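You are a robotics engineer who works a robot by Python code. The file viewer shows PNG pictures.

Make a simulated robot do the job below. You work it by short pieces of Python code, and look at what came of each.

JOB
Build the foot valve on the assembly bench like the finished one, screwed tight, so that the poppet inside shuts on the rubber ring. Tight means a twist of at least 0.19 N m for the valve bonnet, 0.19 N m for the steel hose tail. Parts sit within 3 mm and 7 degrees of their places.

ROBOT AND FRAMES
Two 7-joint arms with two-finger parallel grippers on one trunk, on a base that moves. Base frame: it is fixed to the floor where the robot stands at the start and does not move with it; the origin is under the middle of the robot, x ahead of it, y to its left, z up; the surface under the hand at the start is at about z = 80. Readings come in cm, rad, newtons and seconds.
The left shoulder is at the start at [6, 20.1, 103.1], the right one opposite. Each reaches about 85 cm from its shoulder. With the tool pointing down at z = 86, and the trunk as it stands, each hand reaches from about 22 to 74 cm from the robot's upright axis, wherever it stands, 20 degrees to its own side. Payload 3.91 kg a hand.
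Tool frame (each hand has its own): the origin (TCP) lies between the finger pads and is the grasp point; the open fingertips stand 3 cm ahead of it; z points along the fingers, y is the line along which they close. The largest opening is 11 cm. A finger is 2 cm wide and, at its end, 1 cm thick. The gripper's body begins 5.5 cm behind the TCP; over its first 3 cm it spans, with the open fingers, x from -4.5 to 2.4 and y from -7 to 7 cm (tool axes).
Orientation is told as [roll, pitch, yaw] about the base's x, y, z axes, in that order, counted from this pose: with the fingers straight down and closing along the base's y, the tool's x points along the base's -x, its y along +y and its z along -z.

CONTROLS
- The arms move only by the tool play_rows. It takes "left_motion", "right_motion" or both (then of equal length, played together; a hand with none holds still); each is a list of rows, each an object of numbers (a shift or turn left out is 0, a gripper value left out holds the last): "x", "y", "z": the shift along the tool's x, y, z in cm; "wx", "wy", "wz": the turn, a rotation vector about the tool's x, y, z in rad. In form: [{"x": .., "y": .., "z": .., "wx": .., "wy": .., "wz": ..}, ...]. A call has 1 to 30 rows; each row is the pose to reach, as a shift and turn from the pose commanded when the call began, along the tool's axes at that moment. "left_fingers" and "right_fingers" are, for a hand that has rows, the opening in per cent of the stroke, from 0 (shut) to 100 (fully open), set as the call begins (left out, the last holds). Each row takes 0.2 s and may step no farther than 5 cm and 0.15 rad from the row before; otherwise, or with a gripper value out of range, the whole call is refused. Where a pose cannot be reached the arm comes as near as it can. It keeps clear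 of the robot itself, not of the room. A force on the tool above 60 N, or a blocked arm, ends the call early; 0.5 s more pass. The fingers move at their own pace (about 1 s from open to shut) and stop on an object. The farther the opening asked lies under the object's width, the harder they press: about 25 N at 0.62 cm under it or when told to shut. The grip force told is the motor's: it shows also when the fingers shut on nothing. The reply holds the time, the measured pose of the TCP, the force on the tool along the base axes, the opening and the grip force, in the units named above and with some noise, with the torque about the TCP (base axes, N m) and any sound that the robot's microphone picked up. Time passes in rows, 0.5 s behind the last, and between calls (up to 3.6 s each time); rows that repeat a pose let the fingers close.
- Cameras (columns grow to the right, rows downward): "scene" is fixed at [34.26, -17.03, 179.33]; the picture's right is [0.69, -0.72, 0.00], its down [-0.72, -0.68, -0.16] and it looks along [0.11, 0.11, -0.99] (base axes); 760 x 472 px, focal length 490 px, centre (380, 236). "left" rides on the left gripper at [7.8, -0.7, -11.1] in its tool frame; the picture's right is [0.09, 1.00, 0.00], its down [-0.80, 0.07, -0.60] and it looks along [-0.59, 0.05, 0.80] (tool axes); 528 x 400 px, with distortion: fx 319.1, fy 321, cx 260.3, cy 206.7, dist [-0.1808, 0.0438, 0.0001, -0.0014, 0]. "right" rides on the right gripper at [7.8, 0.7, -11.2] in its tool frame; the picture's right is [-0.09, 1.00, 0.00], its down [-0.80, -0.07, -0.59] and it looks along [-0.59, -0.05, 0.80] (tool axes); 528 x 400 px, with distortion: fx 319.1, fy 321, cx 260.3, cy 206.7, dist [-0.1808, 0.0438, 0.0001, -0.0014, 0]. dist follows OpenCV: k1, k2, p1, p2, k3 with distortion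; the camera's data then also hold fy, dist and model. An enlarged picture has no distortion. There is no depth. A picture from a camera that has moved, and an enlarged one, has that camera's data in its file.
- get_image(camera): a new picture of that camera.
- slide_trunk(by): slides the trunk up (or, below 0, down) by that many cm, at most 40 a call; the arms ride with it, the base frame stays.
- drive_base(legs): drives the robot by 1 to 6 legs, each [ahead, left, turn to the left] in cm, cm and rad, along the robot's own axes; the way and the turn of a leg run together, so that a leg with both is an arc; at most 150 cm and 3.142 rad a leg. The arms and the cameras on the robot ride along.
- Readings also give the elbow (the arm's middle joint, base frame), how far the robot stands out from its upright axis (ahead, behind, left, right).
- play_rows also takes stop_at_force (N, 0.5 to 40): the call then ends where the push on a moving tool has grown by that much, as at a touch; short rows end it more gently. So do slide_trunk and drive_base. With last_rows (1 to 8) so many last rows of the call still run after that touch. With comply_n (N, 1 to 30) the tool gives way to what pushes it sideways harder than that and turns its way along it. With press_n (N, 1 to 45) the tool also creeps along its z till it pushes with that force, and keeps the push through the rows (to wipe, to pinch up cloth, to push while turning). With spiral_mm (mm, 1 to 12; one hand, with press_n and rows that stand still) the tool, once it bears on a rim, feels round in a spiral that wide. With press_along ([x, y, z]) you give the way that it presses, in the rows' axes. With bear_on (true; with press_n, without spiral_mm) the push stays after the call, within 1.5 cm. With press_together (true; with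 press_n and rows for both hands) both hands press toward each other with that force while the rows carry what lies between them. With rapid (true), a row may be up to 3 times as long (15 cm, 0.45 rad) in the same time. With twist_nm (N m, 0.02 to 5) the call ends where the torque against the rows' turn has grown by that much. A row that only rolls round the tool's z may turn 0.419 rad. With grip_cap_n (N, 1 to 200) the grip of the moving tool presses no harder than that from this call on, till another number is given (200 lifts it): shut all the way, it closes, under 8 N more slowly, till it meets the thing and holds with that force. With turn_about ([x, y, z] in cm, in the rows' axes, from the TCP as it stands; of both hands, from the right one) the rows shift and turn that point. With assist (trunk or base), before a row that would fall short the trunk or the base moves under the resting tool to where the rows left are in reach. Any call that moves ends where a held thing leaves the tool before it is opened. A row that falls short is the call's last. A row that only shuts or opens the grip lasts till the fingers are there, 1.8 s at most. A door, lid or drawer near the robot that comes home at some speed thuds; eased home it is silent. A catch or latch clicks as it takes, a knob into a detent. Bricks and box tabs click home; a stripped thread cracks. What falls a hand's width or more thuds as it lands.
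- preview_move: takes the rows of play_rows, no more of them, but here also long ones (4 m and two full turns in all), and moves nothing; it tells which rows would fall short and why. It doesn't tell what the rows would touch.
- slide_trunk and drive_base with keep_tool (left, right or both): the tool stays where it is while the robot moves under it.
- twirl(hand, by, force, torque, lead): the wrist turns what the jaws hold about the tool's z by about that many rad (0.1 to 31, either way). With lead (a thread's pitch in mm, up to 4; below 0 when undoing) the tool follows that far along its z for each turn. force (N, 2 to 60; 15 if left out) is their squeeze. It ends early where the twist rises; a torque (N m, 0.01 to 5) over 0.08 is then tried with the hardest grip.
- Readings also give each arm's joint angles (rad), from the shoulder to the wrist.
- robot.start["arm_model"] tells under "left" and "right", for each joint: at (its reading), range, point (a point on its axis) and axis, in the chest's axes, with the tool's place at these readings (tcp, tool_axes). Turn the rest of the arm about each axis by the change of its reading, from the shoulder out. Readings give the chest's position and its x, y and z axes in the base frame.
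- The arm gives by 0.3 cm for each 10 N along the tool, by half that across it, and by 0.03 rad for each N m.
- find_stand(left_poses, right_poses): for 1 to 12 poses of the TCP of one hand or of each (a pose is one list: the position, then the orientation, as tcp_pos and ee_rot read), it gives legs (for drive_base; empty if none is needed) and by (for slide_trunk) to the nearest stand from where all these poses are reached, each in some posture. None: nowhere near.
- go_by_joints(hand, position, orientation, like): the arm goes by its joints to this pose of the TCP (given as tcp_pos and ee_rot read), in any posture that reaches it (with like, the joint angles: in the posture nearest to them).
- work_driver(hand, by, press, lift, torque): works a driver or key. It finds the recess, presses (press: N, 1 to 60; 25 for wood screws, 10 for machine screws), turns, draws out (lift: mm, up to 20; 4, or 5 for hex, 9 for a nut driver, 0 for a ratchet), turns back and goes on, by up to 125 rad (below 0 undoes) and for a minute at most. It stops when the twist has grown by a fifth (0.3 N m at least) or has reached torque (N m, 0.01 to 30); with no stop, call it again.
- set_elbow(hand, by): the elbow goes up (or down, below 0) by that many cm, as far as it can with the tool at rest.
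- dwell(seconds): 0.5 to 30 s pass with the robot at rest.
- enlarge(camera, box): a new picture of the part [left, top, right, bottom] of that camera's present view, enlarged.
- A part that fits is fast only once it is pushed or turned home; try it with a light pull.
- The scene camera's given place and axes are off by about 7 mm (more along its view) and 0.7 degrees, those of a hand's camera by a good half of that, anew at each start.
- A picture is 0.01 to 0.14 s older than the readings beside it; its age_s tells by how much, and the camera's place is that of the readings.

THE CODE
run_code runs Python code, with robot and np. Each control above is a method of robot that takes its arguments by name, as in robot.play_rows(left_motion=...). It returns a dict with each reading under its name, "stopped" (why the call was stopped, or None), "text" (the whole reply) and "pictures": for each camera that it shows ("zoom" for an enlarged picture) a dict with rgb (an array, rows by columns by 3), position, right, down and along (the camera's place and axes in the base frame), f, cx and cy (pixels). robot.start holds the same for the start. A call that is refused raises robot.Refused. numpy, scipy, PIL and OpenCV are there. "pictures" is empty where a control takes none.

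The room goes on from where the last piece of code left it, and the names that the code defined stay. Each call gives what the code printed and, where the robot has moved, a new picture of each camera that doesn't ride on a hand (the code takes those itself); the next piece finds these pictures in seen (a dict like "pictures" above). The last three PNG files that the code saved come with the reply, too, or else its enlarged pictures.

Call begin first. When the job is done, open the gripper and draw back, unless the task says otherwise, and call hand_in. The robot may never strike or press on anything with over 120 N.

Request:
begin()

```text
The code runs in /workdir/runs/start0.
clock: 0.0
left_tcp_pos: [39.84, 19.92, 115.29]
left_ee_rot: [0.002, 0.002, 0.0]
left_contact_force: [-0.3, 0.2, -1.0]
left_wrist_torque: [0.0, -0.01, 0.02]
left_width: 11.0
left_gripper_force: 0.1
left_joint angles: [-0.318, 0.136, 0.012, 1.525, -0.332, 1.595, 0.342]
left_elbow: [10.44, 30.17, 134.83]
right_tcp_pos: [41.13, -17.22, 114.95]
right_ee_rot: [0.001, -0.001, -0.001]
right_contact_force: [0.3, -0.2, -0.6]
right_wrist_torque: [0.01, -0.03, 0.02]
right_width: 10.99
right_gripper_force: 0.1
right_joint angles: [-0.208, 0.201, 0.209, 1.489, -0.361, 1.6, 0.433]
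right_elbow: [12.38, -30.47, 134.6]
trunk travel left (down, up): [-47.5, 11.5]
robot x, y, heading: [-0.0, -0.39, 0.003]
stands out: [46.1, 28.7, 37.5, 37.6]
chest position: [0.28, 0.05, 103.13]
chest axes: [[1.0, 0.0, -0.0014], [0.0, 1.0, 0.0], [0.0014, 0.0, 1.0]]
at 0 s; pictures: scene
```

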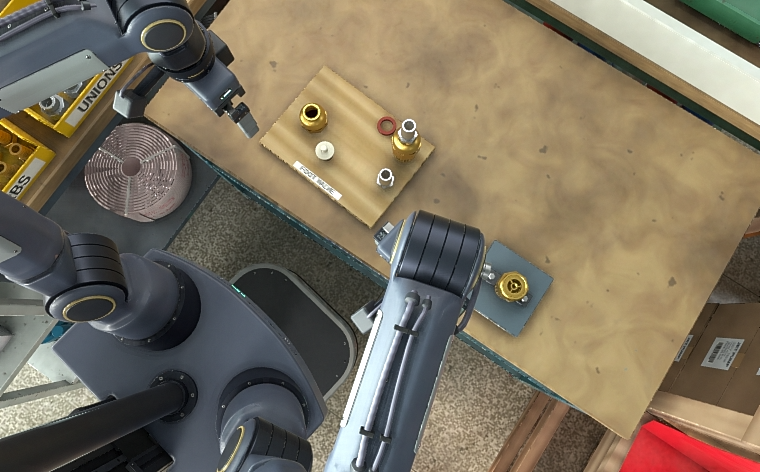

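```python
from PIL import Image
import json
print({k:(v if k not in('pictures','text') else None) for k,v in robot.start.items()})
def save(p,name):
    Image.fromarray(np.asarray(p['rgb']).astype('uint8')).save(name)
z=robot.enlarge(camera='scene',box=[250,55,450,235]); save(z['pictures']['zoom'],'a.png'); zs1=z['pictures']['zoom']
print({k:v for k,v in zs1.items() if k!='rgb'}, zs1['rgb'].shape)
z=robot.enlarge(camera='scene',box=[455,230,575,340]); save(z['pictures']['zoom'],'b.png'); zs2=z['pictures']['zoom']
a=robot.get_image(camera='left')['pictures']['left']; b=robot.get_image(camera='right')['pictures']['right']
Image.fromarray(np.hstack([a['rgb'],b['rgb']]).astype('uint8')).save('c.png')
print({k:v for k,v in a.items() if k!='rgb'})
```

```text
{'stopped': None, 'text': None, 'clock': 0.0, 'left_tcp_pos': [39.84, 19.92, 115.29], 'left_ee_rot': [0.002, 0.002, 0.0], 'left_contact_force': [-0.3, 0.2, -1.0], 'left_wrist_torque': [0.0, -0.01, 0.02], 'left_width': 11.0, 'left_gripper_force': 0.1, 'left_joint angles': [-0.318, 0.136, 0.012, 1.525, -0.332, 1.595, 0.342], 'left_elbow': [10.44, 30.17, 134.83], 'right_tcp_pos': [41.13, -17.22, 114.95], 'right_ee_rot': [0.001, -0.001, -0.001], 'right_contact_force': [0.3, -0.2, -0.6], 'right_wrist_torque': [0.01, -0.03, 0.02], 'right_width': 10.99, 'right_gripper_force': 0.1, 'right_joint angles': [-0.208, 0.201, 0.209, 1.489, -0.361, 1.6, 0.433], 'right_elbow': [12.38, -30.47, 134.6], 'trunk travel left (down, up)': [-47.5, 11.5], 'robot x, y, heading': [-0.0, -0.39, 0.003], 'stands out': [46.1, 28.7, 37.5, 37.6], 'chest position': [0.28, 0.05, 103.13], 'chest axes': [[1.0, 0.0, -0.0014], [0.0, 1.0, 0.0], [0.0014, 0.0, 1.0]], 'pictures': None, 'arm_model': {'left': {'at': [-0.31765, 0.13596, 0.01309, 1.52577, -0.33231, 1.59593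, 0.34156], 'range': [[-2.25147, 2.25147], [-1.46608, 2.05949], [-2.56563, 2.56563], [0.03491, 2.6529], [-2.86234, 2.86234], [-2.00713, 2.00713], [-3.00197, 3.00197]], 'point': [[5.88, 14.62, -15.09], [5.86, 20.14, 0.03], [7.15, 23.18, 9.62], [10.16, 30.27, 31.99], [19.57, 26.93, 32.26], [39.55, 19.82, 32.83], [39.56, 19.82, 25.83]], 'axis': [[-0.0013, 0.3429, 0.9394], [0.3128, 0.8924, -0.3253], [-0.1274, -0.2999, -0.9454], [0.3251, 0.8879, -0.3255], [-0.9419, 0.335, -0.0269], [0.3351, 0.9422, 0.0006], [-0.0019, 0.0, 1.0]], 'slides': [False, False, False, False, False, False, False], 'tcp': [39.59, 19.82, 12.33], 'tool_axes': [[-1.0, 0.0, -0.0019], [0.0, 1.0, 0.0], [0.0019, 0.0, -1.0]]}, 'right': {'at': [-0.20735, 0.20159, 0.20944, 1.48911, -0.36076, 1.60012, 0.43214], 'range': [[-2.25147, 2.25147], [-1.46608, 2.05949], [-2.56563, 2.56563], [0.03491, 2.6529], [-2.86234, 2.86234], [-2.00713, 2.00713], [-3.00197, 3.00197]], 'point': [[5.88, -14.63, -15.09], [5.86, -20.14, 0.03], [7.83, -23.16, 9.51], [12.43, -30.19, 31.63], [21.5, -26.02, 31.94], [40.76, -17.15, 32.6], [40.77, -17.15, 25.6]], 'axis': [[0.0013, 0.3429, -0.9394], [-0.2064, 0.9192, 0.3353], [0.1945, -0.2973, 0.9348], [-0.4013, 0.8455, 0.3524], [0.908, 0.4179, 0.0312], [-0.4181, 0.9084, -0.0005], [0.0019, 0.0004, -1.0]], 'slides': [False, False, False, False, False, False, False], 'tcp': [40.8, -17.15, 12.1], 'tool_axes': [[-1.0, 0.0007, -0.0019], [0.0007, 1.0, 0.0004], [0.0019, 0.0004, -1.0]]}}}
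{'position': array([ 34.26, -17.03, 179.33]), 'right': array([ 0.6887, -0.725 ,  0.    ]), 'down': array([-0.7159, -0.6801, -0.1584]), 'along': array([ 0.1148,  0.1091, -0.9874]), 'f': 1285.5, 'cx': 458.7, 'cy': 474.6, 'age_s': 0.092} (472, 760, 3)
{'position': array([ 32.1 ,  19.03, 126.43]), 'right': array([-0.0894,  0.996 ,  0.0011]), 'down': array([0.8018, 0.0714, 0.5933]), 'along': array([ 0.5909,  0.054 , -0.805 ]), 'f': 319.1, 'cx': 260.3, 'cy': 206.7, 'fy': 321.0, 'dist': array([-1.808e-01,  4.380e-02,  1.000e-04, -1.400e-03,  0.000e+00]), 'model': 'radial', 'age_s': 0.02}
at 0 s; pictures: a.png, b.png, c.png
```

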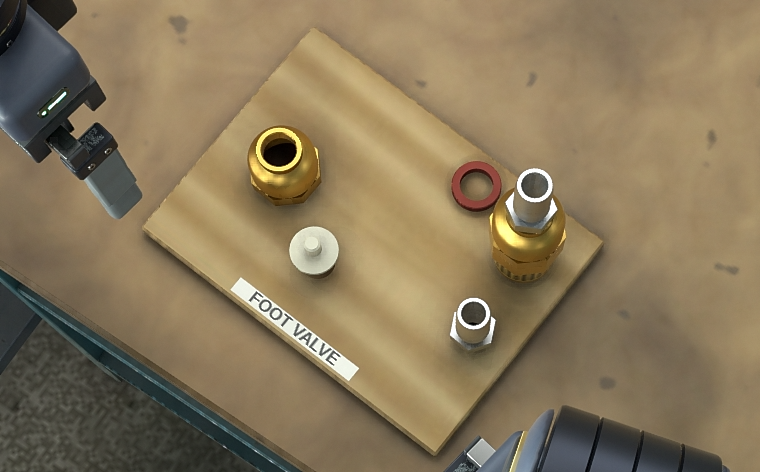

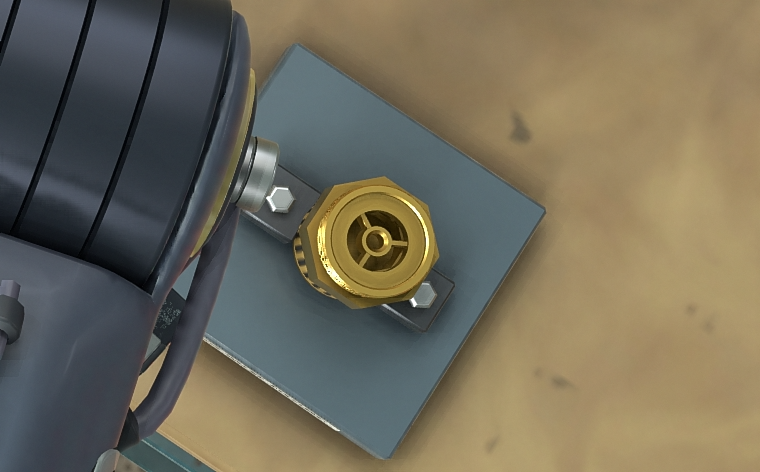

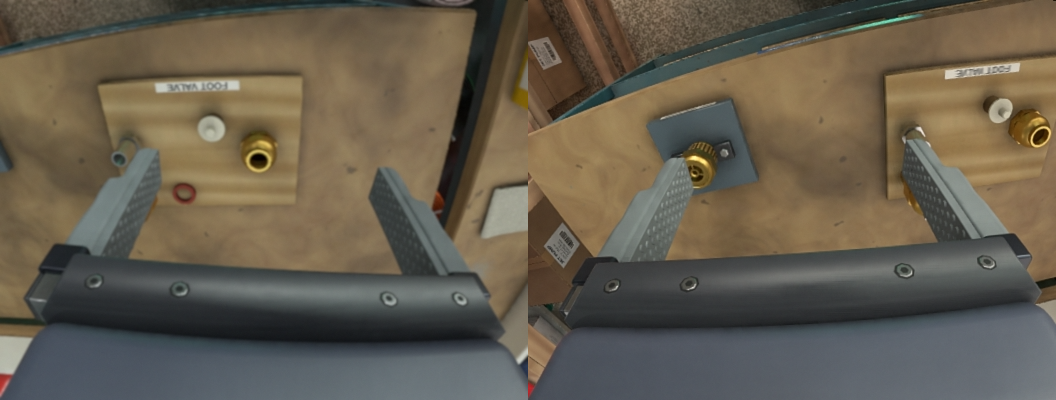

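```python
import cv2
from scipy.spatial.transform import Rotation as Rot
R0=np.diag([-1.,1,-1])
def Rm(rpy): return Rot.from_euler('xyz',rpy).as_matrix()@R0
def rpy_of(R): return Rot.from_matrix(R@R0.T).as_euler('xyz')
def ray(p,u,v):
    if 'dist' in p and p.get('dist') is not None and np.any(p['dist']):
        K=np.array([[p['f'],0,p['cx']],[0,p.get('fy',p['f']),p['cy']],[0,0,1]])
        x,y=cv2.undistortPointsIter(np.array([[[u,v]]],float),K,np.array(p['dist']),None,None,(3,100,1e-9))[0,0]
    else:
        x=(u-p['cx'])/p['f']; y=(v-p['cy'])/p.get('fy',p['f'])
    d=np.array(p['along'])+x*np.array(p['right'])+y*np.array(p['down'])
    return np.array(p['position'],float), d/np.linalg.norm(d)
def onz(p,u,v,z):
    o,d=ray(p,u,v); return o+d*(z-o[2])/d[2]
def proj(p,P):
    q=np.atleast_2d(P)-np.array(p['position']); x=q@np.array(p['right']);y=q@np.array(p['down']);z=q@np.array(p['along'])
    x=x/z;y=y/z
    if 'dist' in p and p.get('dist') is not None:
        k1,k2,p1,p2,k3=p['dist']; r2=x*x+y*y; s=1+k1*r2+k2*r2*r2+k3*r2**3
        x,y=x*s+2*p1*x*y+p2*(r2+2*x*x), y*s+p1*(r2+2*y*y)+2*p2*x*y
    return np.stack([p['cx']+p['f']*x,p['cy']+p.get('fy',p['f'])*y],-1)
def tri(obs):
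    A=np.zeros((3,3));b=np.zeros(3);rs=[]
    for p,u,v in obs:
        o,d=ray(p,u,v);M=np.eye(3)-np.outer(d,d);A+=M;b+=M@o;rs.append((o,M))
    P=np.linalg.solve(A,b); return P,[round(float(np.linalg.norm(M@(P-o))),3) for o,M in rs]
np.set_printoptions(precision=3,suppress=True)
L0,Rr0=a,b
print('ring',tri([(zs1,476,186),(a,184,193)]))
print('poppet top',tri([(zs1,313,243),(a,211,130),(b,1001-528,110)]))
print('bonnet top',tri([(zs1,279,148),(a,258,160),(b,1039-528,135)]))
print('tail top',tri([(zs1,473,313),(a,119,158)]))
print('tray corners',tri([(zs1,143,230),(a,302,76)]),tri([(zs1,435,455),(a,99,84),(b,886-528,73)]))
print('body',tri([(zs2,376,240),(b,697-528,174)]))
print('finished',onz(zs1,534,185,92))
```

```text
ring (array([63.462,  8.818, 81.472]), [0.092, 0.092])
poppet top (array([50.281, 13.911, 83.847]), [0.545, 0.313, 0.702])
bonnet top (array([53.823, 20.893, 85.125]), [0.393, 0.289, 0.593])
tail top (array([54.471,  0.748, 86.83 ]), [0.111, 0.111])
tray corners (array([42.669, 26.   , 80.365]), [0.063, 0.063]) (array([45.299, -3.578, 80.48 ]), [0.326, 0.297, 0.61])
body (array([ 55.668, -31.846,  85.851]), [0.066, 0.066])
finished [63.295  3.143 92.   ]
at 0 s; pictures: none, as the robot has not moved
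```

```python
def zoom(cam,box,name=None):
    p=robot.enlarge(camera=cam,box=[int(round(x)) for x in box])['pictures']['zoom']
    if name: save(p,name)
    return p
z1=zoom('right',[435,75,528,165],'a.png')
z2=zoom('scene',[365,105,435,170],'b.png')
z3=zoom('left',[170,100,290,210],'c.png')
```

```text
at 0 s; pictures: a.png, b.png, c.png
```

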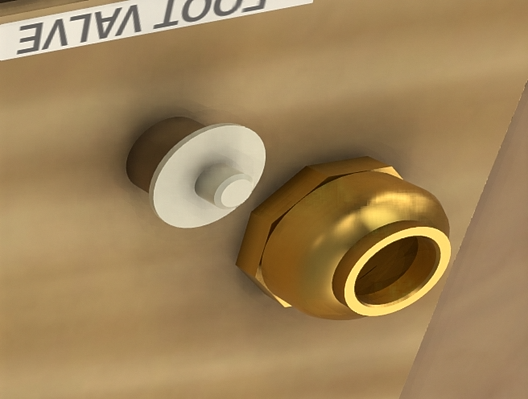

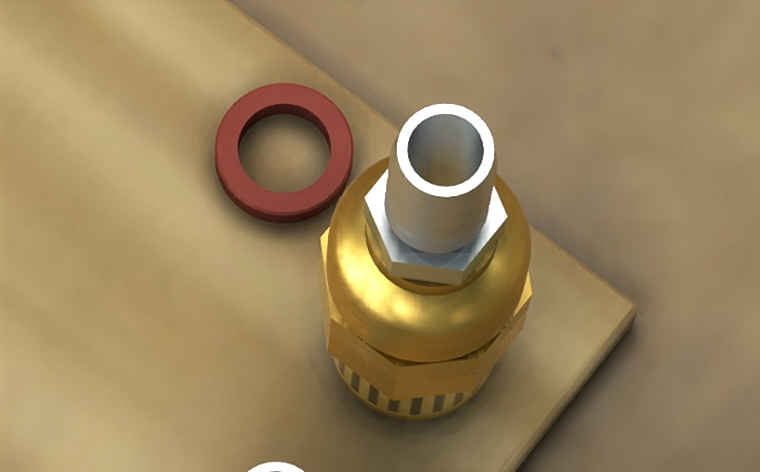

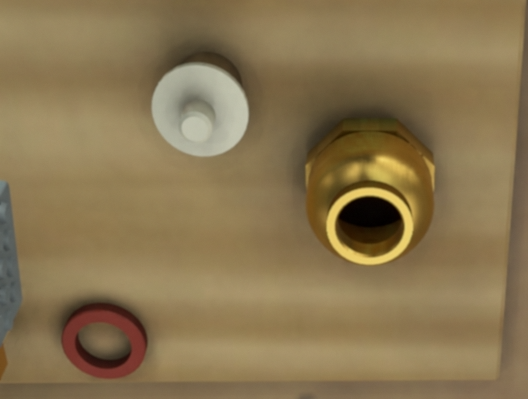

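```python
S={}
def upd(r):
    for k,v in r.items():
        if k not in('pictures',): S[k]=v
    return r
r=upd(robot.get_image(camera='right')); print(r['text']); print(r.keys())
def pose(h): return np.array(S[h+'_tcp_pos'],float), Rm(S[h+'_ee_rot'])
def mkrows(h,P,R,step=4.0,rstep=0.13,minrows=1,p0=None,Rs=None):
    if p0 is None: p0,Rs=pose(h)
    d=Rs.T@(np.array(P,float)-p0); w=Rot.from_matrix(Rs.T@R).as_rotvec()
    n=int(max(minrows,np.ceil(np.linalg.norm(d)/step),np.ceil(np.linalg.norm(w)/rstep)))
    return [dict(x=float(d[0]*t),y=float(d[1]*t),z=float(d[2]*t),wx=float(w[0]*t),wy=float(w[1]*t),wz=float(w[2]*t)) for t in np.arange(1,n+1)/n]
def st(h):
    print(h,'t',S.get('clock'),'pos',S[h+'_tcp_pos'],'rot',S[h+'_ee_rot'],'F',S[h+'_contact_force'],'T',S[h+'_wrist_torque'],'w',S[h+'_width'],'gf',S[h+'_gripper_force'],'stop',S.get('stopped'))
def move(h,P,rpy=None,R=None,step=4.0,rstep=0.13,fingers=None,hold=1,quiet=False,**kw):
    if R is None: R=Rm(rpy) if rpy is not None else pose(h)[1]
    while True:
        rows=mkrows(h,P,R,step,rstep)
        last=len(rows)+hold<=30
        rows=(rows+[rows[-1]]*hold) if last else rows[:25]
        args={h+'_motion':rows}
        if fingers is not None: args[h+'_fingers']=fingers
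        r=upd(robot.play_rows(**args,**kw))
        if last or r['stopped']: break
    if not quiet or r['stopped']: st(h)
    return r
def prev(h,P,rpy):
    rows=mkrows(h,P,Rm(rpy),step=15,rstep=0.4)
    r=robot.preview_move(**{h+'_motion':rows}); print(r['text'])
def pic(cam,name=None):
    r=upd(robot.get_image(camera=cam)); p=r['pictures'][cam]
    if cam!='scene': p['tcp']=pose(cam)
    if name: save(p,name)
    return p
for P in ([55.7,-31.8,90],[63.5,8.8,84],[53.8,20.9,85],[50.3,13.9,86]): prev('right',P,[0,0,0])
```

```text
taken
dict_keys(['stopped', 'text', 'taken', 'pictures'])
Traceback (most recent call last):
  File "code4", line 36, in <module>
    for P in ([55.7,-31.8,90],[63.5,8.8,84],[53.8,20.9,85],[50.3,13.9,86]): prev('right',P,[0,0,0])
                                                                            ~~~~^^^^^^^^^^^^^^^^^^^
  File "code4", line 29, in prev
    rows=mkrows(h,P,Rm(rpy),step=15,rstep=0.4)
  File "code4", line 10, in mkrows
    if p0 is None: p0,Rs=pose(h)
                         ~~~~^^^
  File "code4", line 8, in pose
    def pose(h): return np.array(S[h+'_tcp_pos'],float), Rm(S[h+'_ee_rot'])
                                 ~^^^^^^^^^^^^^^
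KeyError: 'right_tcp_pos'
at 0 s; pictures: none, as the robot has not moved
```

```python
r=upd(robot.dwell(seconds=0.5)); print(r['text'])
for P in ([55.7,-31.8,90],[63.5,8.8,84],[53.8,20.9,85],[50.3,13.9,86]): prev('right',P,[0,0,0])
for i in range(3):
    p=pic('right'); print(p['position'],p['along'],p['right'])
```

```text
clock: 0.5
left_tcp_pos: [39.82, 19.93, 115.33]
left_ee_rot: [0.002, 0.002, 0.0]
left_contact_force: [1.2, -0.9, -0.1]
left_mean force: [0.01, 0.08, -0.24]
left_wrist_torque: [0.0, 0.0, -0.01]
left_width: 11.0
left_gripper_force: 0.0
left_joint angles: [-0.318, 0.136, 0.012, 1.525, -0.332, 1.599, 0.342]
left_elbow: [10.25, 30.35, 135.07]
right_tcp_pos: [41.1, -17.2, 115.0]
right_ee_rot: [0.001, 0.001, -0.001]
right_contact_force: [0.4, 1.1, 1.0]
right_mean force: [-0.16, -0.04, 0.23]
right_wrist_torque: [0.01, 0.0, -0.01]
right_width: 10.99
right_gripper_force: 0.1
right_joint angles: [-0.208, 0.201, 0.209, 1.489, -0.36, 1.602, 0.433]
right_elbow: [12.38, -30.47, 134.6]
trunk travel left (down, up): [-47.5, 11.5]
robot x, y, heading: [-0.0, -0.39, 0.003]
stands out: [46.1, 28.7, 37.5, 37.6]
chest position: [0.28, 0.05, 103.13]
chest axes: [[1.0, 0.0, -0.0014], [0.0, 1.0, 0.0], [0.0014, 0.0, 1.0]]
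every row is in reach
every row is in reach
every row is in reach
every row is in reach
[ 33.2  -16.48 126.18] [ 0.59  -0.054 -0.805] [ 0.09   0.996 -0.   ]
[ 33.2  -16.48 126.18] [ 0.59  -0.054 -0.805] [ 0.09   0.996 -0.   ]
[ 33.2  -16.48 126.18] [ 0.59  -0.054 -0.805] [ 0.09   0.996 -0.   ]
at 1 s; pictures: scene
```

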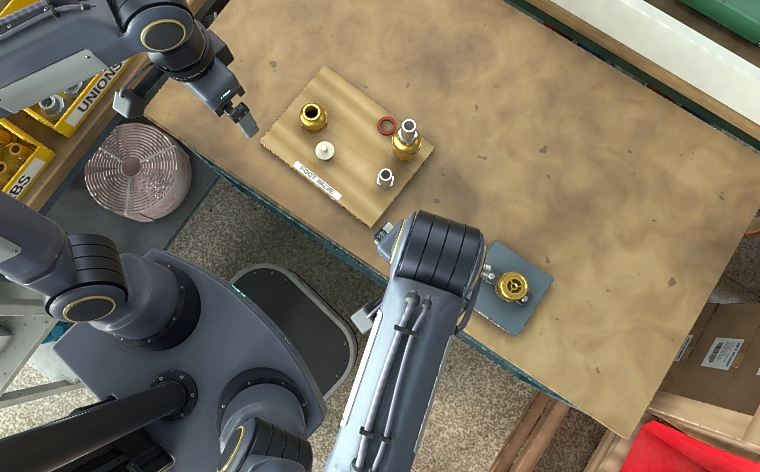

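```python
move('right',[57,-31.8,98],[0,0,0])
def zoomat(cam,P,half=30,name=None,base=None):
    b=base if base is not None else pic(cam)
    u,v=proj(b,np.array(P,float))[0]
    H,W=b['rgb'].shape[:2]
    hw=half*W/H
    u=np.clip(u,hw,W-hw); v=np.clip(v,half,H-half)
    p=zoom(cam,[u-hw,v-half,u+hw,v+half],name)
    if cam!='scene': p['tcp']=pose(cam)
    return p
p=pic('right','a.png')
B1=zoomat('right',[55.7,-31.85,85],55,'b.png',p)
print({k:v for k,v in B1.items() if k!='rgb'})
```

```text
right t 3.2 pos [56.67, -31.49, 98.37] rot [0.001, 0.001, -0.001] F [-0.7, -0.3, 0.1] T [-0.01, -0.01, -0.01] w 10.99 gf 0.0 stop None
{'position': array([ 48.72, -30.79, 109.48]), 'right': array([ 0.089,  0.996, -0.001]), 'down': array([ 0.803, -0.071,  0.592]), 'along': array([ 0.59 , -0.053, -0.806]), 'f': 1057.3, 'cx': 284.0, 'cy': 600.3, 'age_s': 0.022, 'tcp': (array([ 56.67, -31.49,  98.37]), array([[-1.   ,  0.001, -0.001],
       [ 0.001,  1.   ,  0.001],
       [ 0.001,  0.001, -1.   ]]))}
at 3 s; pictures: scene, a.png, b.png
```

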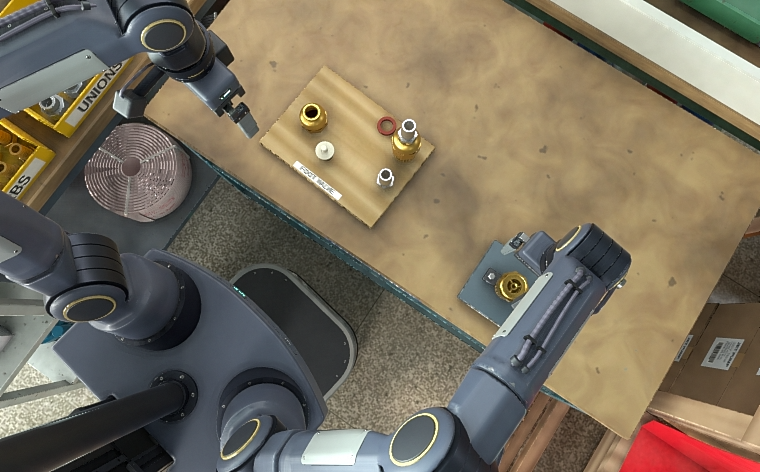

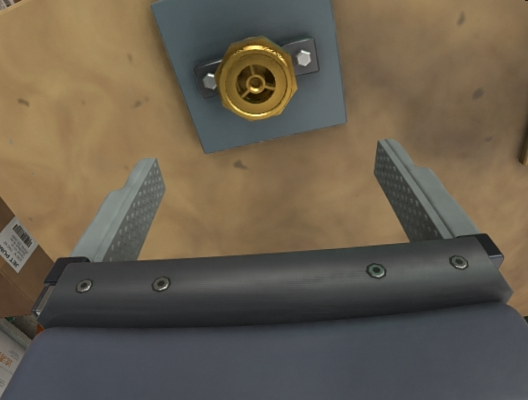

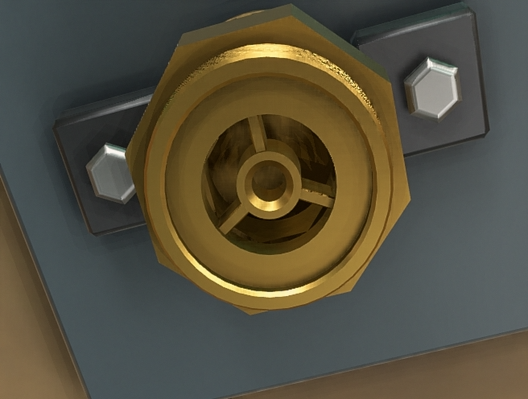

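```python
r=upd(robot.dwell(seconds=0.5)); st('right'); print(r['right_joint angles'], r['chest position'],r['robot x, y, heading'])
move('right',[57,-31.8,98],[0,0,0])
r=upd(robot.dwell(seconds=0.5)); st('right')
```

```text
right t 3.7 pos [56.68, -31.49, 98.38] rot [0.001, 0.001, -0.001] F [0.2, 0.6, -0.4] T [-0.01, -0.02, -0.02] w 10.99 gf 0.1 stop None
[0.136, 0.658, 0.058, 1.169, -0.398, 1.302, 0.014] [0.04, 0.03, 103.15] [-0.0, -0.39, 0.003]
right t 4.4 pos [57.04, -32.05, 97.97] rot [0.001, 0.001, -0.001] F [-0.9, -0.2, 0.9] T [-0.01, 0.01, -0.02] w 10.99 gf 0.0 stop None
right t 4.9 pos [57.05, -32.06, 97.97] rot [0.001, 0.001, -0.001] F [0.7, 0.7, -0.3] T [0.01, -0.01, -0.03] w 10.99 gf 0.0 stop None
at 5 s; pictures: scene
```

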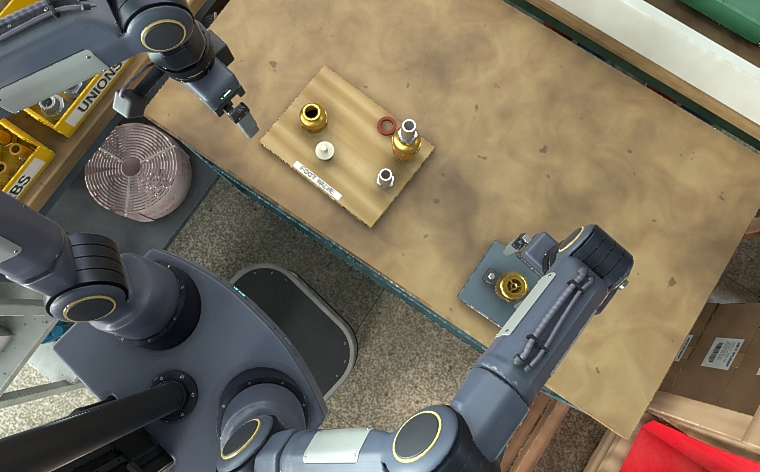

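```python
CAL=[]
Bc=np.array([55.7,-31.85,85.8])
def sheet(ps,name,cols=3):
    ims=[np.asarray(p['rgb']).astype('uint8') for p in ps]
    while len(ims)%cols: ims.append(np.zeros_like(ims[0]))
    Image.fromarray(np.vstack([np.hstack(ims[i:i+cols]) for i in range(0,len(ims),cols)])).save(name)
for P,rpy in [([55.7,-31.85,93],[0,0,0]),([55.7,-31.85,93],[0,0,1.5]),([55.7,-31.85,93],[0,0,-1.4]),([52,-31.85,101],[0,-0.3,0])]:
    move('right',P,rpy); upd(robot.dwell(seconds=0.5)); print(S['right_joint angles'])
    p=pic('right'); z=zoomat('right',Bc-[0,0,1],70,None,p); CAL.append((p,z))
sheet([c[1] for c in CAL],'a.png',2)
sheet([c[0] for c in CAL],'b.png',2)
```

```text
right t 5.7 pos [55.96, -31.92, 92.91] rot [-0.001, 0.005, 0.002] F [0.4, 0.1, -0.3] T [-0.01, -0.01, 0.02] w 10.99 gf 0.0 stop None
[0.171, 0.693, 0.04, 1.281, -0.41, 1.148, 0.026]
right t 9.1 pos [55.83, -31.82, 92.96] rot [-0.003, 0.002, 1.505] F [-0.2, -0.1, 0.8] T [-0.01, 0.03, 0.01] w 10.99 gf 0.1 stop None
[0.358, 0.709, 0.354, 1.292, -0.623, 1.208, -1.351]
right t 14.6 pos [55.5, -31.91, 93.02] rot [-0.001, -0.001, -1.407] F [0.2, 0.0, 0.6] T [0.02, 0.0, -0.01] w 10.99 gf 0.0 stop None
[0.005, 0.693, -0.239, 1.299, -0.216, 1.108, 1.309]
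right t 17.8 pos [51.96, -31.82, 100.93] rot [0.0, -0.305, 0.002] F [-0.9, -0.4, -0.2] T [0.02, -0.02, -0.01] w 10.99 gf 0.0 stop None
[0.15, 0.332, 0.031, 1.618, -0.4, 0.873, 0.033]
at 18 s; pictures: scene, a.png, b.png
```

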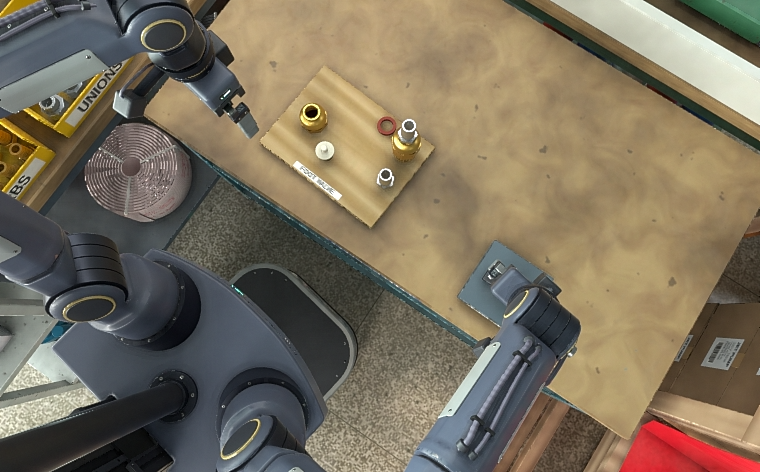

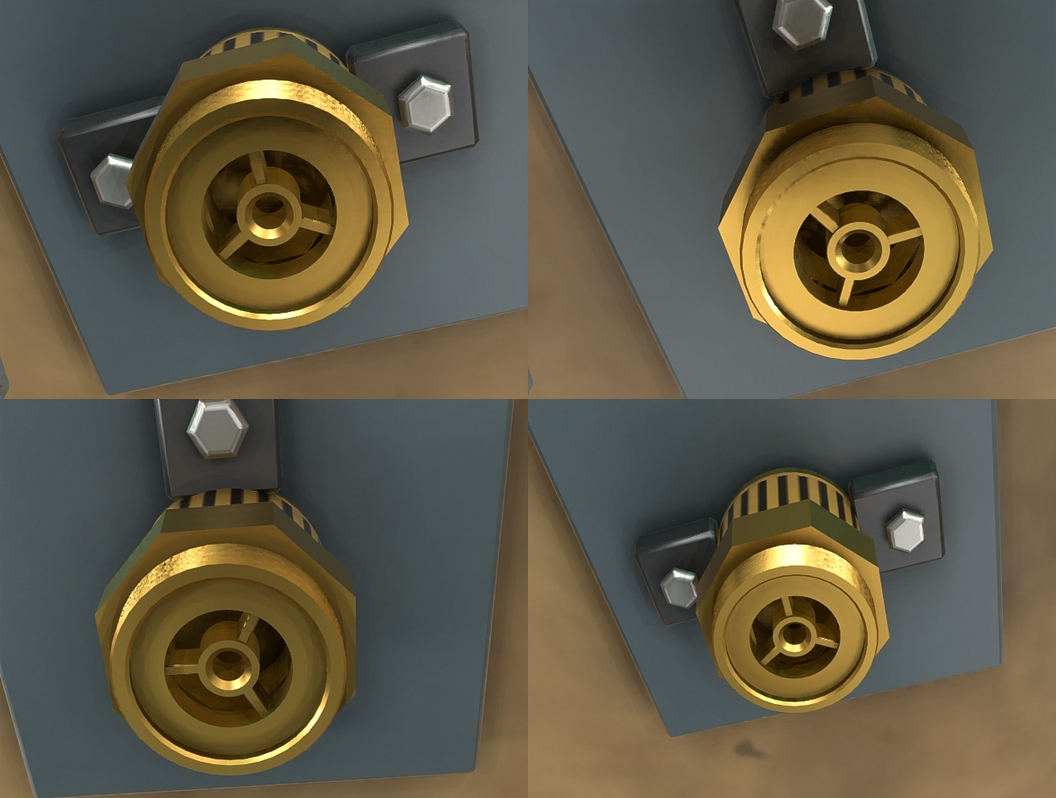

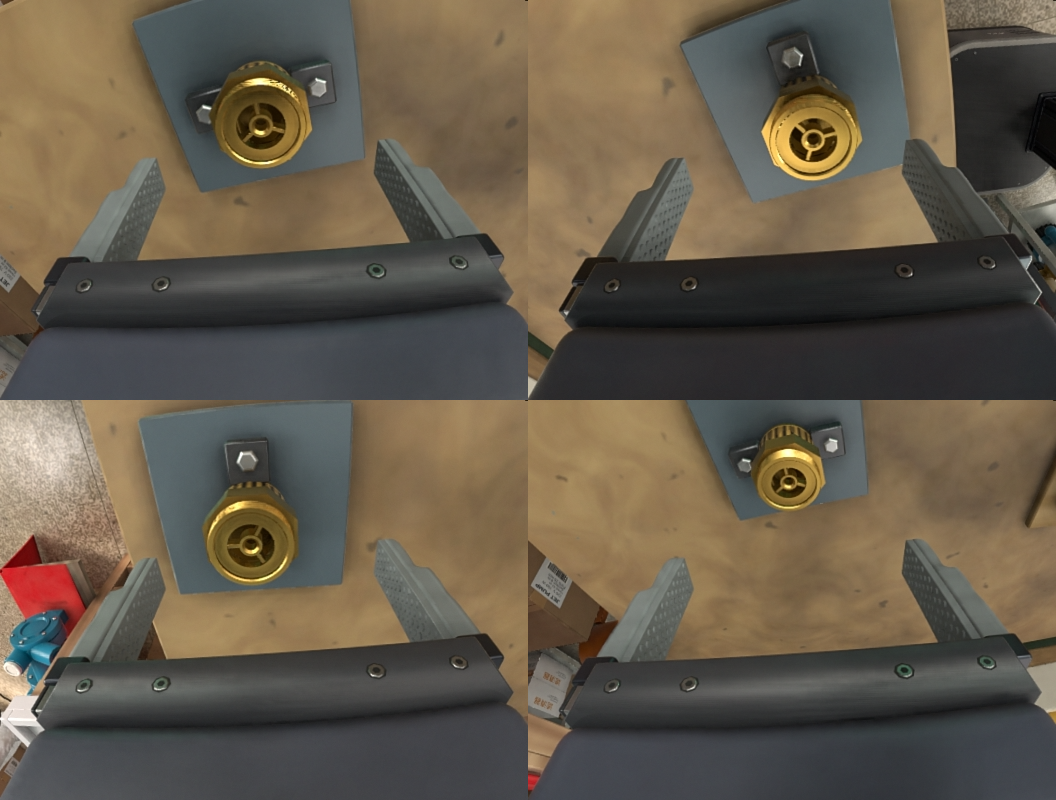

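```python
from scipy.optimize import least_squares
for p,z in CAL:
    t,R=p['tcp']; print(R.T@(p['position']-t), R.T@p['right'],R.T@p['along'], np.array(z['position'])-p['position'])
def corr(p,c):
    # c: 6 params: shift in camera axes, rotvec in camera axes
    Rc=np.stack([p['right'],p['down'],p['along']],1); U,_,Vt=np.linalg.svd(Rc); Rc=U@Vt
    q=dict(p); q['position']=np.array(p['position'])+Rc@c[:3]; Rn=Rc@Rot.from_rotvec(c[3:6]).as_matrix()
    q['right'],q['down'],q['along']=Rn.T; return q
W=[c[0] for c in CAL]; Z=[c[1] for c in CAL]
obs=[(Z[0],'G',269,214),(Z[0],'A',427,104),(Z[0],'B',114,182),(Z[1],'G',330,251),(Z[1],'B',274,20),(Z[2],'G',228,268),(Z[2],'A',218,30),
(Z[3],'G',267,234),(Z[3],'A',378,132),(Z[3],'B',151,189),(B1,'G',269,185),(B1,'A',432,89),(B1,'B',111,174),
(W[0],'C3',134,22),(Z[0],'C1',108,394),(W[0],'C2',364,158),(W[1],'C1',153,42),(W[1],'C2',226,202),(W[2],'C4',139,18),(W[2],'C2',351,2),(Z[2],'C3',35,397),(Z[2],'C1',474,370),(Z[3],'C1',143,336),(Z[3],'C2',473,262),(B1,'C1',92,398)]
obs=[o for o in obs if o[1]!='C4' and not(o[0] is B1 and o[1]=='C1')]
def bundle(obs,c0=np.zeros(6),prior=True):
    names=sorted(set(o[1] for o in obs))
    X0=np.concatenate([c0]+[tri([(o[0],o[2],o[3]) for o in obs if o[1]==n])[0] for n in names])
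    def f(X):
        r=[]
        for p,n,u,v in obs:
            i=names.index(n); e=proj(corr(p,X[:6]),X[6+3*i:9+3*i])[0]-[u,v]
            r+=list(e/p['f']*20/0.03)
        return np.array(r+list(X[:3]/0.25)+list(X[3:6]/0.005))
    s=least_squares(f,X0); cov=np.linalg.inv(s.jac.T@s.jac)
    print('c',s.x[:3],s.x[3:6]*1000,'sd',np.sqrt(np.diag(cov))[:6]); print('res',s.fun.round(1))
    return s.x[:6],{n:s.x[6+3*i:9+3*i] for i,n in enumerate(names)}
cR,pts=bundle(obs); print(pts)
```

```text
[  7.852   0.764 -11.167] [-0.091  0.996 -0.001] [-0.593 -0.053  0.803] [0. 0. 0.]
[  7.89    0.845 -11.283] [-0.088  0.996 -0.001] [-0.591 -0.051  0.805] [0. 0. 0.]
[  7.827   0.699 -11.207] [-0.09   0.996  0.   ] [-0.592 -0.054  0.804] [0. 0. 0.]
[  7.828   0.63  -11.334] [-0.089  0.996 -0.   ] [-0.591 -0.053  0.805] [0. 0. 0.]
c [-0.374  0.031  0.158] [-10.253   0.886   3.118] sd [0.056 0.045 0.153 0.003 0.003 0.004]
res [-0.3 -0.1 -0.7  0.2  0.4  0.3  1.  -0.6  2.1 -2.7  0.  -0.4 -1.7 -1.1
  1.8  0.1  0.6 -0.1  3.1  0.9 -1.   1.3 -0.9  1.9  0.4  1.3 -0.2  0.3
 -2.2 -0.6  0.6 -0.8 -2.   1.9 -0.2  0.6  0.4  0.2 -0.3 -0.3 -0.7  0.3
  0.9 -2.1 -1.1 -0.2 -1.5  0.1  0.6 -2.1  0.2  0.6]
{'A': array([ 54.065, -28.399,  84.241]), 'B': array([ 55.133, -35.639,  84.394]), 'C1': array([ 62.135, -37.571,  82.638]), 'C2': array([ 60.117, -24.531,  82.716]), 'C3': array([ 49.123, -39.232,  83.029]), 'G': array([ 54.626, -31.993,  88.262])}
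at 18 s; pictures: none, as the robot has not moved
```

```python
g0=None
for i in range(10):
    upd(robot.dwell(seconds=1.0)); p=pic('right'); t,R=p['tcp']
    g=cv2.cvtColor(np.asarray(p['rgb']).astype('uint8'),cv2.COLOR_RGB2GRAY).astype('float32')[0:128,150:380]
    if g0 is None: g0=g
    print(S['clock'],t,S['right_ee_rot'],p['position'],p['along'],np.round(cv2.phaseCorrelate(g0,g)[0],2))
```

```text
19.3 [ 51.97 -31.83 100.92] [0.0, -0.305, 0.0] [ 41.1  -31.19 109.39] [ 0.805 -0.053 -0.59 ] [-0.  0.]
20.3 [ 51.97 -31.83 100.92] [0.0, -0.305, 0.0] [ 41.1  -31.19 109.39] [ 0.805 -0.053 -0.59 ] [-0.03  0.05]
21.3 [ 51.97 -31.83 100.92] [0.0, -0.305, 0.0] [ 41.1  -31.19 109.39] [ 0.805 -0.053 -0.59 ] [-0.02  0.04]
22.3 [ 51.97 -31.83 100.92] [0.0, -0.305, 0.0] [ 41.1  -31.19 109.39] [ 0.805 -0.053 -0.59 ] [-0.03  0.04]
23.3 [ 51.97 -31.83 100.92] [0.0, -0.305, 0.0] [ 41.1  -31.19 109.39] [ 0.805 -0.053 -0.59 ] [-0.04  0.03]
24.3 [ 51.97 -31.83 100.92] [0.0, -0.305, 0.0] [ 41.1  -31.19 109.39] [ 0.805 -0.053 -0.59 ] [-0.04  0.03]
25.3 [ 51.97 -31.83 100.92] [0.0, -0.305, 0.0] [ 41.1  -31.19 109.39] [ 0.805 -0.053 -0.59 ] [-0.03  0.01]
26.3 [ 51.97 -31.83 100.92] [0.0, -0.305, 0.0] [ 41.1  -31.19 109.39] [ 0.805 -0.053 -0.59 ] [-0.03  0.02]
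27.3 [ 51.97 -31.83 100.92] [0.0, -0.305, 0.0] [ 41.1  -31.19 109.39] [ 0.805 -0.053 -0.59 ] [-0.04  0.05]
28.3 [ 51.97 -31.83 100.92] [0.0, -0.305, 0.0] [ 41.1  -31.19 109.39] [ 0.805 -0.053 -0.59 ] [-0.03  0.04]
at 28 s; pictures: scene
```

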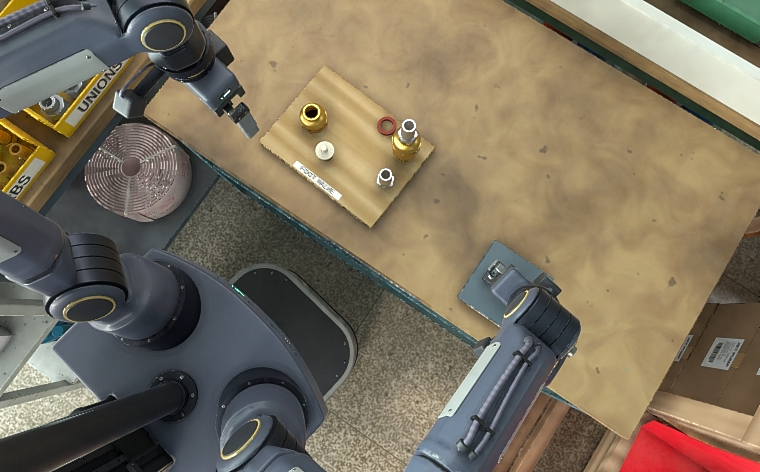

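```python
move('right',[54.6,-32,95],[0,0,0])
def rel(h,x=0,y=0,z=0,wx=0,wy=0,wz=0,n=1,hold=1,fingers=None,quiet=True,**kw):
    rows=[dict(x=x*t,y=y*t,z=z*t,wx=wx*t,wy=wy*t,wz=wz*t) for t in np.arange(1,n+1)/n]
    rows=[{k:float(v) for k,v in r.items()} for r in rows]
    args={h+'_motion':rows+[rows[-1]]*hold}
    if fingers is not None: args[h+'_fingers']=fingers
    r=upd(robot.play_rows(**args,**kw))
    if not quiet or r['stopped']: st(h)
    return r
def gray(p): return cv2.cvtColor(np.asarray(p['rgb']).astype('uint8'),cv2.COLOR_RGB2GRAY).astype('float32')
G=pts['G']
p0=pic('right'); u,v=proj(corr(p0,cR),G)[0]; box=[u-66,v-50,u+66,v+50]
z0=zoom('right',box,'a.png'); tm=gray(z0)[130:270,194:334]
def track(z):
    m=cv2.matchTemplate(gray(z),tm,cv2.TM_CCOEFF_NORMED); j,i=np.unravel_index(m.argmax(),m.shape)
    dx=0.5*(m[j,i-1]-m[j,i+1])/(m[j,i-1]-2*m[j,i]+m[j,i+1]); dy=0.5*(m[j-1,i]-m[j+1,i])/(m[j-1,i]-2*m[j,i]+m[j+1,i])
    return i+dx+70,j+dy+70
for dx,dy in [(0,0),(0,0),(0,.1),(0,.1),(0,.1),(0,-.1),(0,-.1),(0,-.1),(.1,0),(.1,0),(-.1,0),(-.1,0),(0,0.5),(0,-0.5)]:
    rel('right',x=dx,y=dy); z=zoom('right',box); t,R=pose('right'); u,v=track(z)
    Pw=onz(corr(z,cR),u,v,G[2])
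    print((dx,dy),t,S['right_ee_rot'],'cam-tcp',z['position']-t,'px',round(u,1),round(v,1),'G',Pw[:2],'G-cam',(Pw-z['position'])[:2])
```

```text
right t 29.7 pos [54.76, -32.06, 94.95] rot [0.004, -0.002, 0.0] F [-0.3, 0.5, -0.6] T [0.0, 0.02, -0.02] w 10.99 gf 0.1 stop None
(0, 0) [ 54.76 -32.06  94.96] [0.004, -0.002, 0.0] cam-tcp [-7.93  0.74 11.3 ] px 263.6 198.8 G [ 54.499 -31.966] G-cam [ 7.669 -0.646]
(0, 0) [ 54.76 -32.06  94.96] [0.006, -0.002, 0.0] cam-tcp [-7.94  0.73 11.31] px 263.9 198.8 G [ 54.496 -31.971] G-cam [ 7.676 -0.641]
(0, 0.1) [ 54.77 -32.05  94.97] [0.006, -0.002, 0.0] cam-tcp [-7.94  0.74 11.31] px 263.7 198.6 G [ 54.507 -31.955] G-cam [ 7.677 -0.645]
(0, 0.1) [ 54.72 -31.95  95.06] [0.004, -0.002, 0.0] cam-tcp [-8.01  0.67 11.05] px 254.1 197.5 G [ 54.28  -32.045] G-cam [ 7.57  -0.765]
(0, 0.1) [ 54.75 -31.69  95.09] [0.004, -0.002, 0.0] cam-tcp [-8.01  0.52 11.09] px 245.9 200.1 G [ 54.369 -32.068] G-cam [ 7.629 -0.898]
(0, -0.1) [ 54.62 -31.83  95.15] [0.006, -0.002, 0.0] cam-tcp [-7.75  0.64 11.17] px 252.8 199.8 G [ 54.56  -31.984] G-cam [ 7.69  -0.794]
(0, -0.1) [ 54.58 -31.98  95.02] [0.006, -0.002, 0.0] cam-tcp [-7.92  0.68 11.18] px 253.7 203.8 G [ 54.37  -32.114] G-cam [ 7.71  -0.814]
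(0, -0.1) [ 54.66 -32.01  94.96] [0.006, -0.002, 0.0] cam-tcp [-8.07  0.6  11.18] px 261.9 203.8 G [ 54.276 -32.078] G-cam [ 7.686 -0.668]
(0.1, 0) [ 54.61 -32.04  94.98] [0.004, -0.002, 0.0] cam-tcp [-8.07  0.61 11.18] px 263.5 205.6 G [ 54.272 -32.077] G-cam [ 7.732 -0.647]
(0.1, 0) [ 54.45 -31.96  94.83] [0.004, -0.004, 0.0] cam-tcp [-7.99  0.51 11.3 ] px 261.1 214.8 G [ 54.315 -32.122] G-cam [ 7.855 -0.672]
(-0.1, 0) [ 54.51 -32.    95.04] [0.004, -0.002, 0.0] cam-tcp [-7.82  0.53 11.06] px 262.4 208.1 G [ 54.449 -32.139] G-cam [ 7.759 -0.669]
(-0.1, 0) [ 54.7  -32.11  95.07] [0.006, -0.002, 0.0] cam-tcp [-7.94  0.87 11.03] px 263.2 202.8 G [ 54.41  -31.912] G-cam [ 7.65  -0.672]
(0, 0.5) [ 54.69 -31.6   95.  ] [0.004, -0.002, 0.0] cam-tcp [-7.95  0.66 11.24] px 232.9 202.1 G [ 54.425 -32.056] G-cam [ 7.685 -1.116]
(0, -0.5) [ 54.64 -31.98  94.98] [0.006, -0.002, 0.0] cam-tcp [-7.78  0.61 11.11] px 262.4 200.8 G [ 54.497 -32.019] G-cam [ 7.637 -0.649]
at 38 s; pictures: scene, a.png
```

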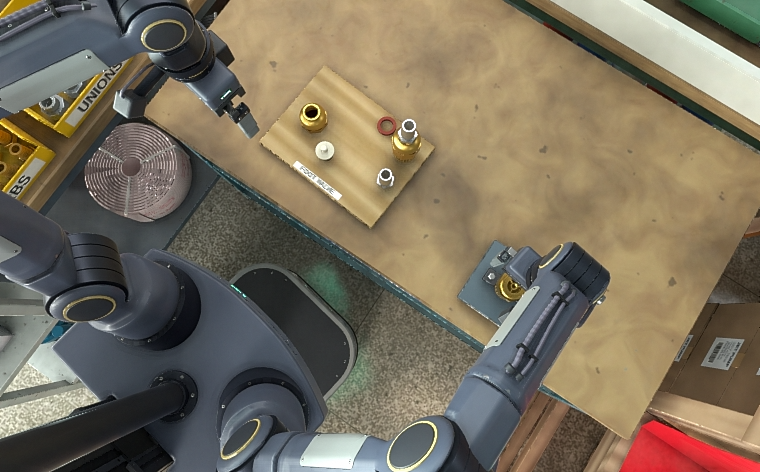

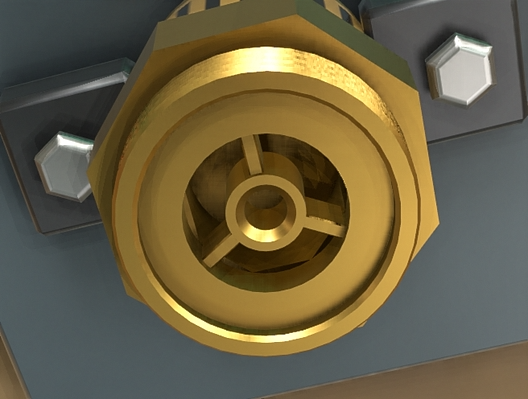

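```python
from scipy.ndimage import map_coordinates, gaussian_filter, gaussian_filter1d
MOUNT={'right':(np.array([7.84,0.69,-11.19]),np.array([-0.0895,0.996,0]),np.array([-0.5915,-0.0532,0.8045])),
       'left':(np.array([7.84,-0.69,-11.19]),np.array([0.0895,0.996,0]),np.array([-0.5915,0.0532,0.8045]))}
def mount(h):
    o,r,a=MOUNT[h]; a=a/np.linalg.norm(a); r=r-a*(r@a); r/=np.linalg.norm(r); return o,np.stack([r,np.cross(a,r),a],1)
def fused(p,h='right'):
    """tool pose as mean of the TCP reading and the camera reading"""
    t,R=p['tcp']; o,M=mount(h)
    Rc=np.stack([p['right'],p['down'],p['along']],1); U,_,Vt=np.linalg.svd(Rc); Rc=U@Vt
    R2=Rc@M.T; Rf=R@Rot.from_rotvec(0.6*Rot.from_matrix(R.T@R2).as_rotvec()).as_matrix()
    t2=np.array(p['position'])-Rf@o
    return 0.6*t+0.4*t2,Rf
CC={'right':cR.copy(),'left':np.zeros(6)}
def cam(p,h='right',tp=None,c=None):
    t,R=fused(p,h) if tp is None else tp; o,M=mount(h)
    q=dict(p); q['position']=t+R@o; q['right'],q['down'],q['along']=(R@M).T
    q=corr(q,CC[h] if c is None else c); q['tool']=(t,R); return q
def rect(p,C,half=3,n=600):
    g=np.linspace(-half,half,n); X,Y=np.meshgrid(C[0]-g,C[1]-g,indexing='ij') # up = +x, left=+y
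    uv=proj(p,np.stack([X.ravel(),Y.ravel(),np.full(X.size,C[2])],1)).astype('float32')
    return cv2.remap(np.asarray(p['rgb']).astype('uint8'),uv[:,0].reshape(n,n),uv[:,1].reshape(n,n),cv2.INTER_CUBIC)
def circ(C,r,n=180,a0=0,a1=2*np.pi):
    t=np.linspace(a0,a1,n); return np.stack([C[0]+r*np.cos(t),C[1]+r*np.sin(t),np.full(n,C[2])],1)
def edgefit(p,C,r,d=0.1,arcs=None,sign=0,fixr=False,it=3,chan=None):
    im=np.asarray(p['rgb']).astype('float32'); C=np.array(C,float)
    if chan is not None: im=chan(im)[...,None]
    t=np.linspace(0,2*np.pi,120,endpoint=False) if arcs is None else np.concatenate([np.arange(a,b,0.04) for a,b in np.radians(arcs)])
    for k in range(it):
        s=np.linspace(-d,d,41)
        P=np.stack([C[0]+(r+s[None])*np.cos(t)[:,None],C[1]+(r+s[None])*np.sin(t)[:,None],np.full((len(t),len(s)),C[2])],-1)
        uv=proj(p,P.reshape(-1,3))
        pr=np.stack([map_coordinates(im[...,c],[uv[:,1],uv[:,0]],order=1,mode='nearest').reshape(len(t),-1) for c in range(im.shape[2])],-1)
        g=gaussian_filter1d(pr,1.5,axis=1,order=1,mode='nearest')
        m=np.linalg.norm(g,axis=2) if sign==0 else sign*g.sum(2)
        j=m[:,2:-2].argmax(1)+2; i=np.arange(len(t))
        den=m[i,j-1]-2*m[i,j]+m[i,j+1]; off=np.clip(0.5*(m[i,j-1]-m[i,j+1])/np.where(abs(den)<1e-6,-1,den),-1,1)
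        rr=r+s[j]+off*(s[1]-s[0]); E=np.stack([C[0]+rr*np.cos(t),C[1]+rr*np.sin(t)],1)
        f=lambda x:np.hypot(E[:,0]-x[0],E[:,1]-x[1])-(r if fixr else x[2])
        so=least_squares(f,[C[0],C[1],r],loss='cauchy',f_scale=0.01)
        C[:2]=so.x[:2]
        if not fixr: r=so.x[2]
        d=max(d*0.6,0.04)
    return C,r,float(np.mean(abs(so.fun)<0.02))
def draw(p,curves,name=None,scale=1):
    im=np.asarray(p['rgb']).astype('uint8').copy()
    if scale!=1: im=cv2.resize(im,None,fx=scale,fy=scale,interpolation=cv2.INTER_CUBIC)
    cols=[(0,255,0),(0,255,255),(255,0,255),(255,0,0),(0,0,255),(255,255,255)]
    for i,c in enumerate(curves):
        for u,v in proj(p,c):
            if abs(u)<5000 and abs(v)<5000: cv2.circle(im,(int(round((u+.5)*scale-.5)),int(round((v+.5)*scale-.5))),0,cols[i%6],-1)
    if name: Image.fromarray(im).save(name)
    return dict(rgb=im)
ims=[]
for z in Z+[B1]:
    q=cam(z); ims.append(dict(rgb=rect(q,[54.5,-32,88.26],3,480)))
    print(edgefit(q,onz(q,*[o[2:] for o in obs if o[0] is z and o[1]=='G'][0],88.26),1.15,0.15))
sheet(ims,'a.png',3)
```

```text
(array([ 54.514, -32.03 ,  88.26 ]), np.float64(1.1466946135306701), 0.5416666666666666)
(array([ 54.804, -32.112,  88.26 ]), np.float64(1.131379304720085), 0.525)
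(array([ 54.652, -31.901,  88.26 ]), np.float64(1.1510253535148582), 0.45)
(array([ 54.537, -32.088,  88.26 ]), np.float64(1.1052286143978327), 0.48333333333333334)
(array([ 54.617, -31.939,  88.26 ]), np.float64(1.212568961900441), 0.6666666666666666)
at 38 s; pictures: a.png
```

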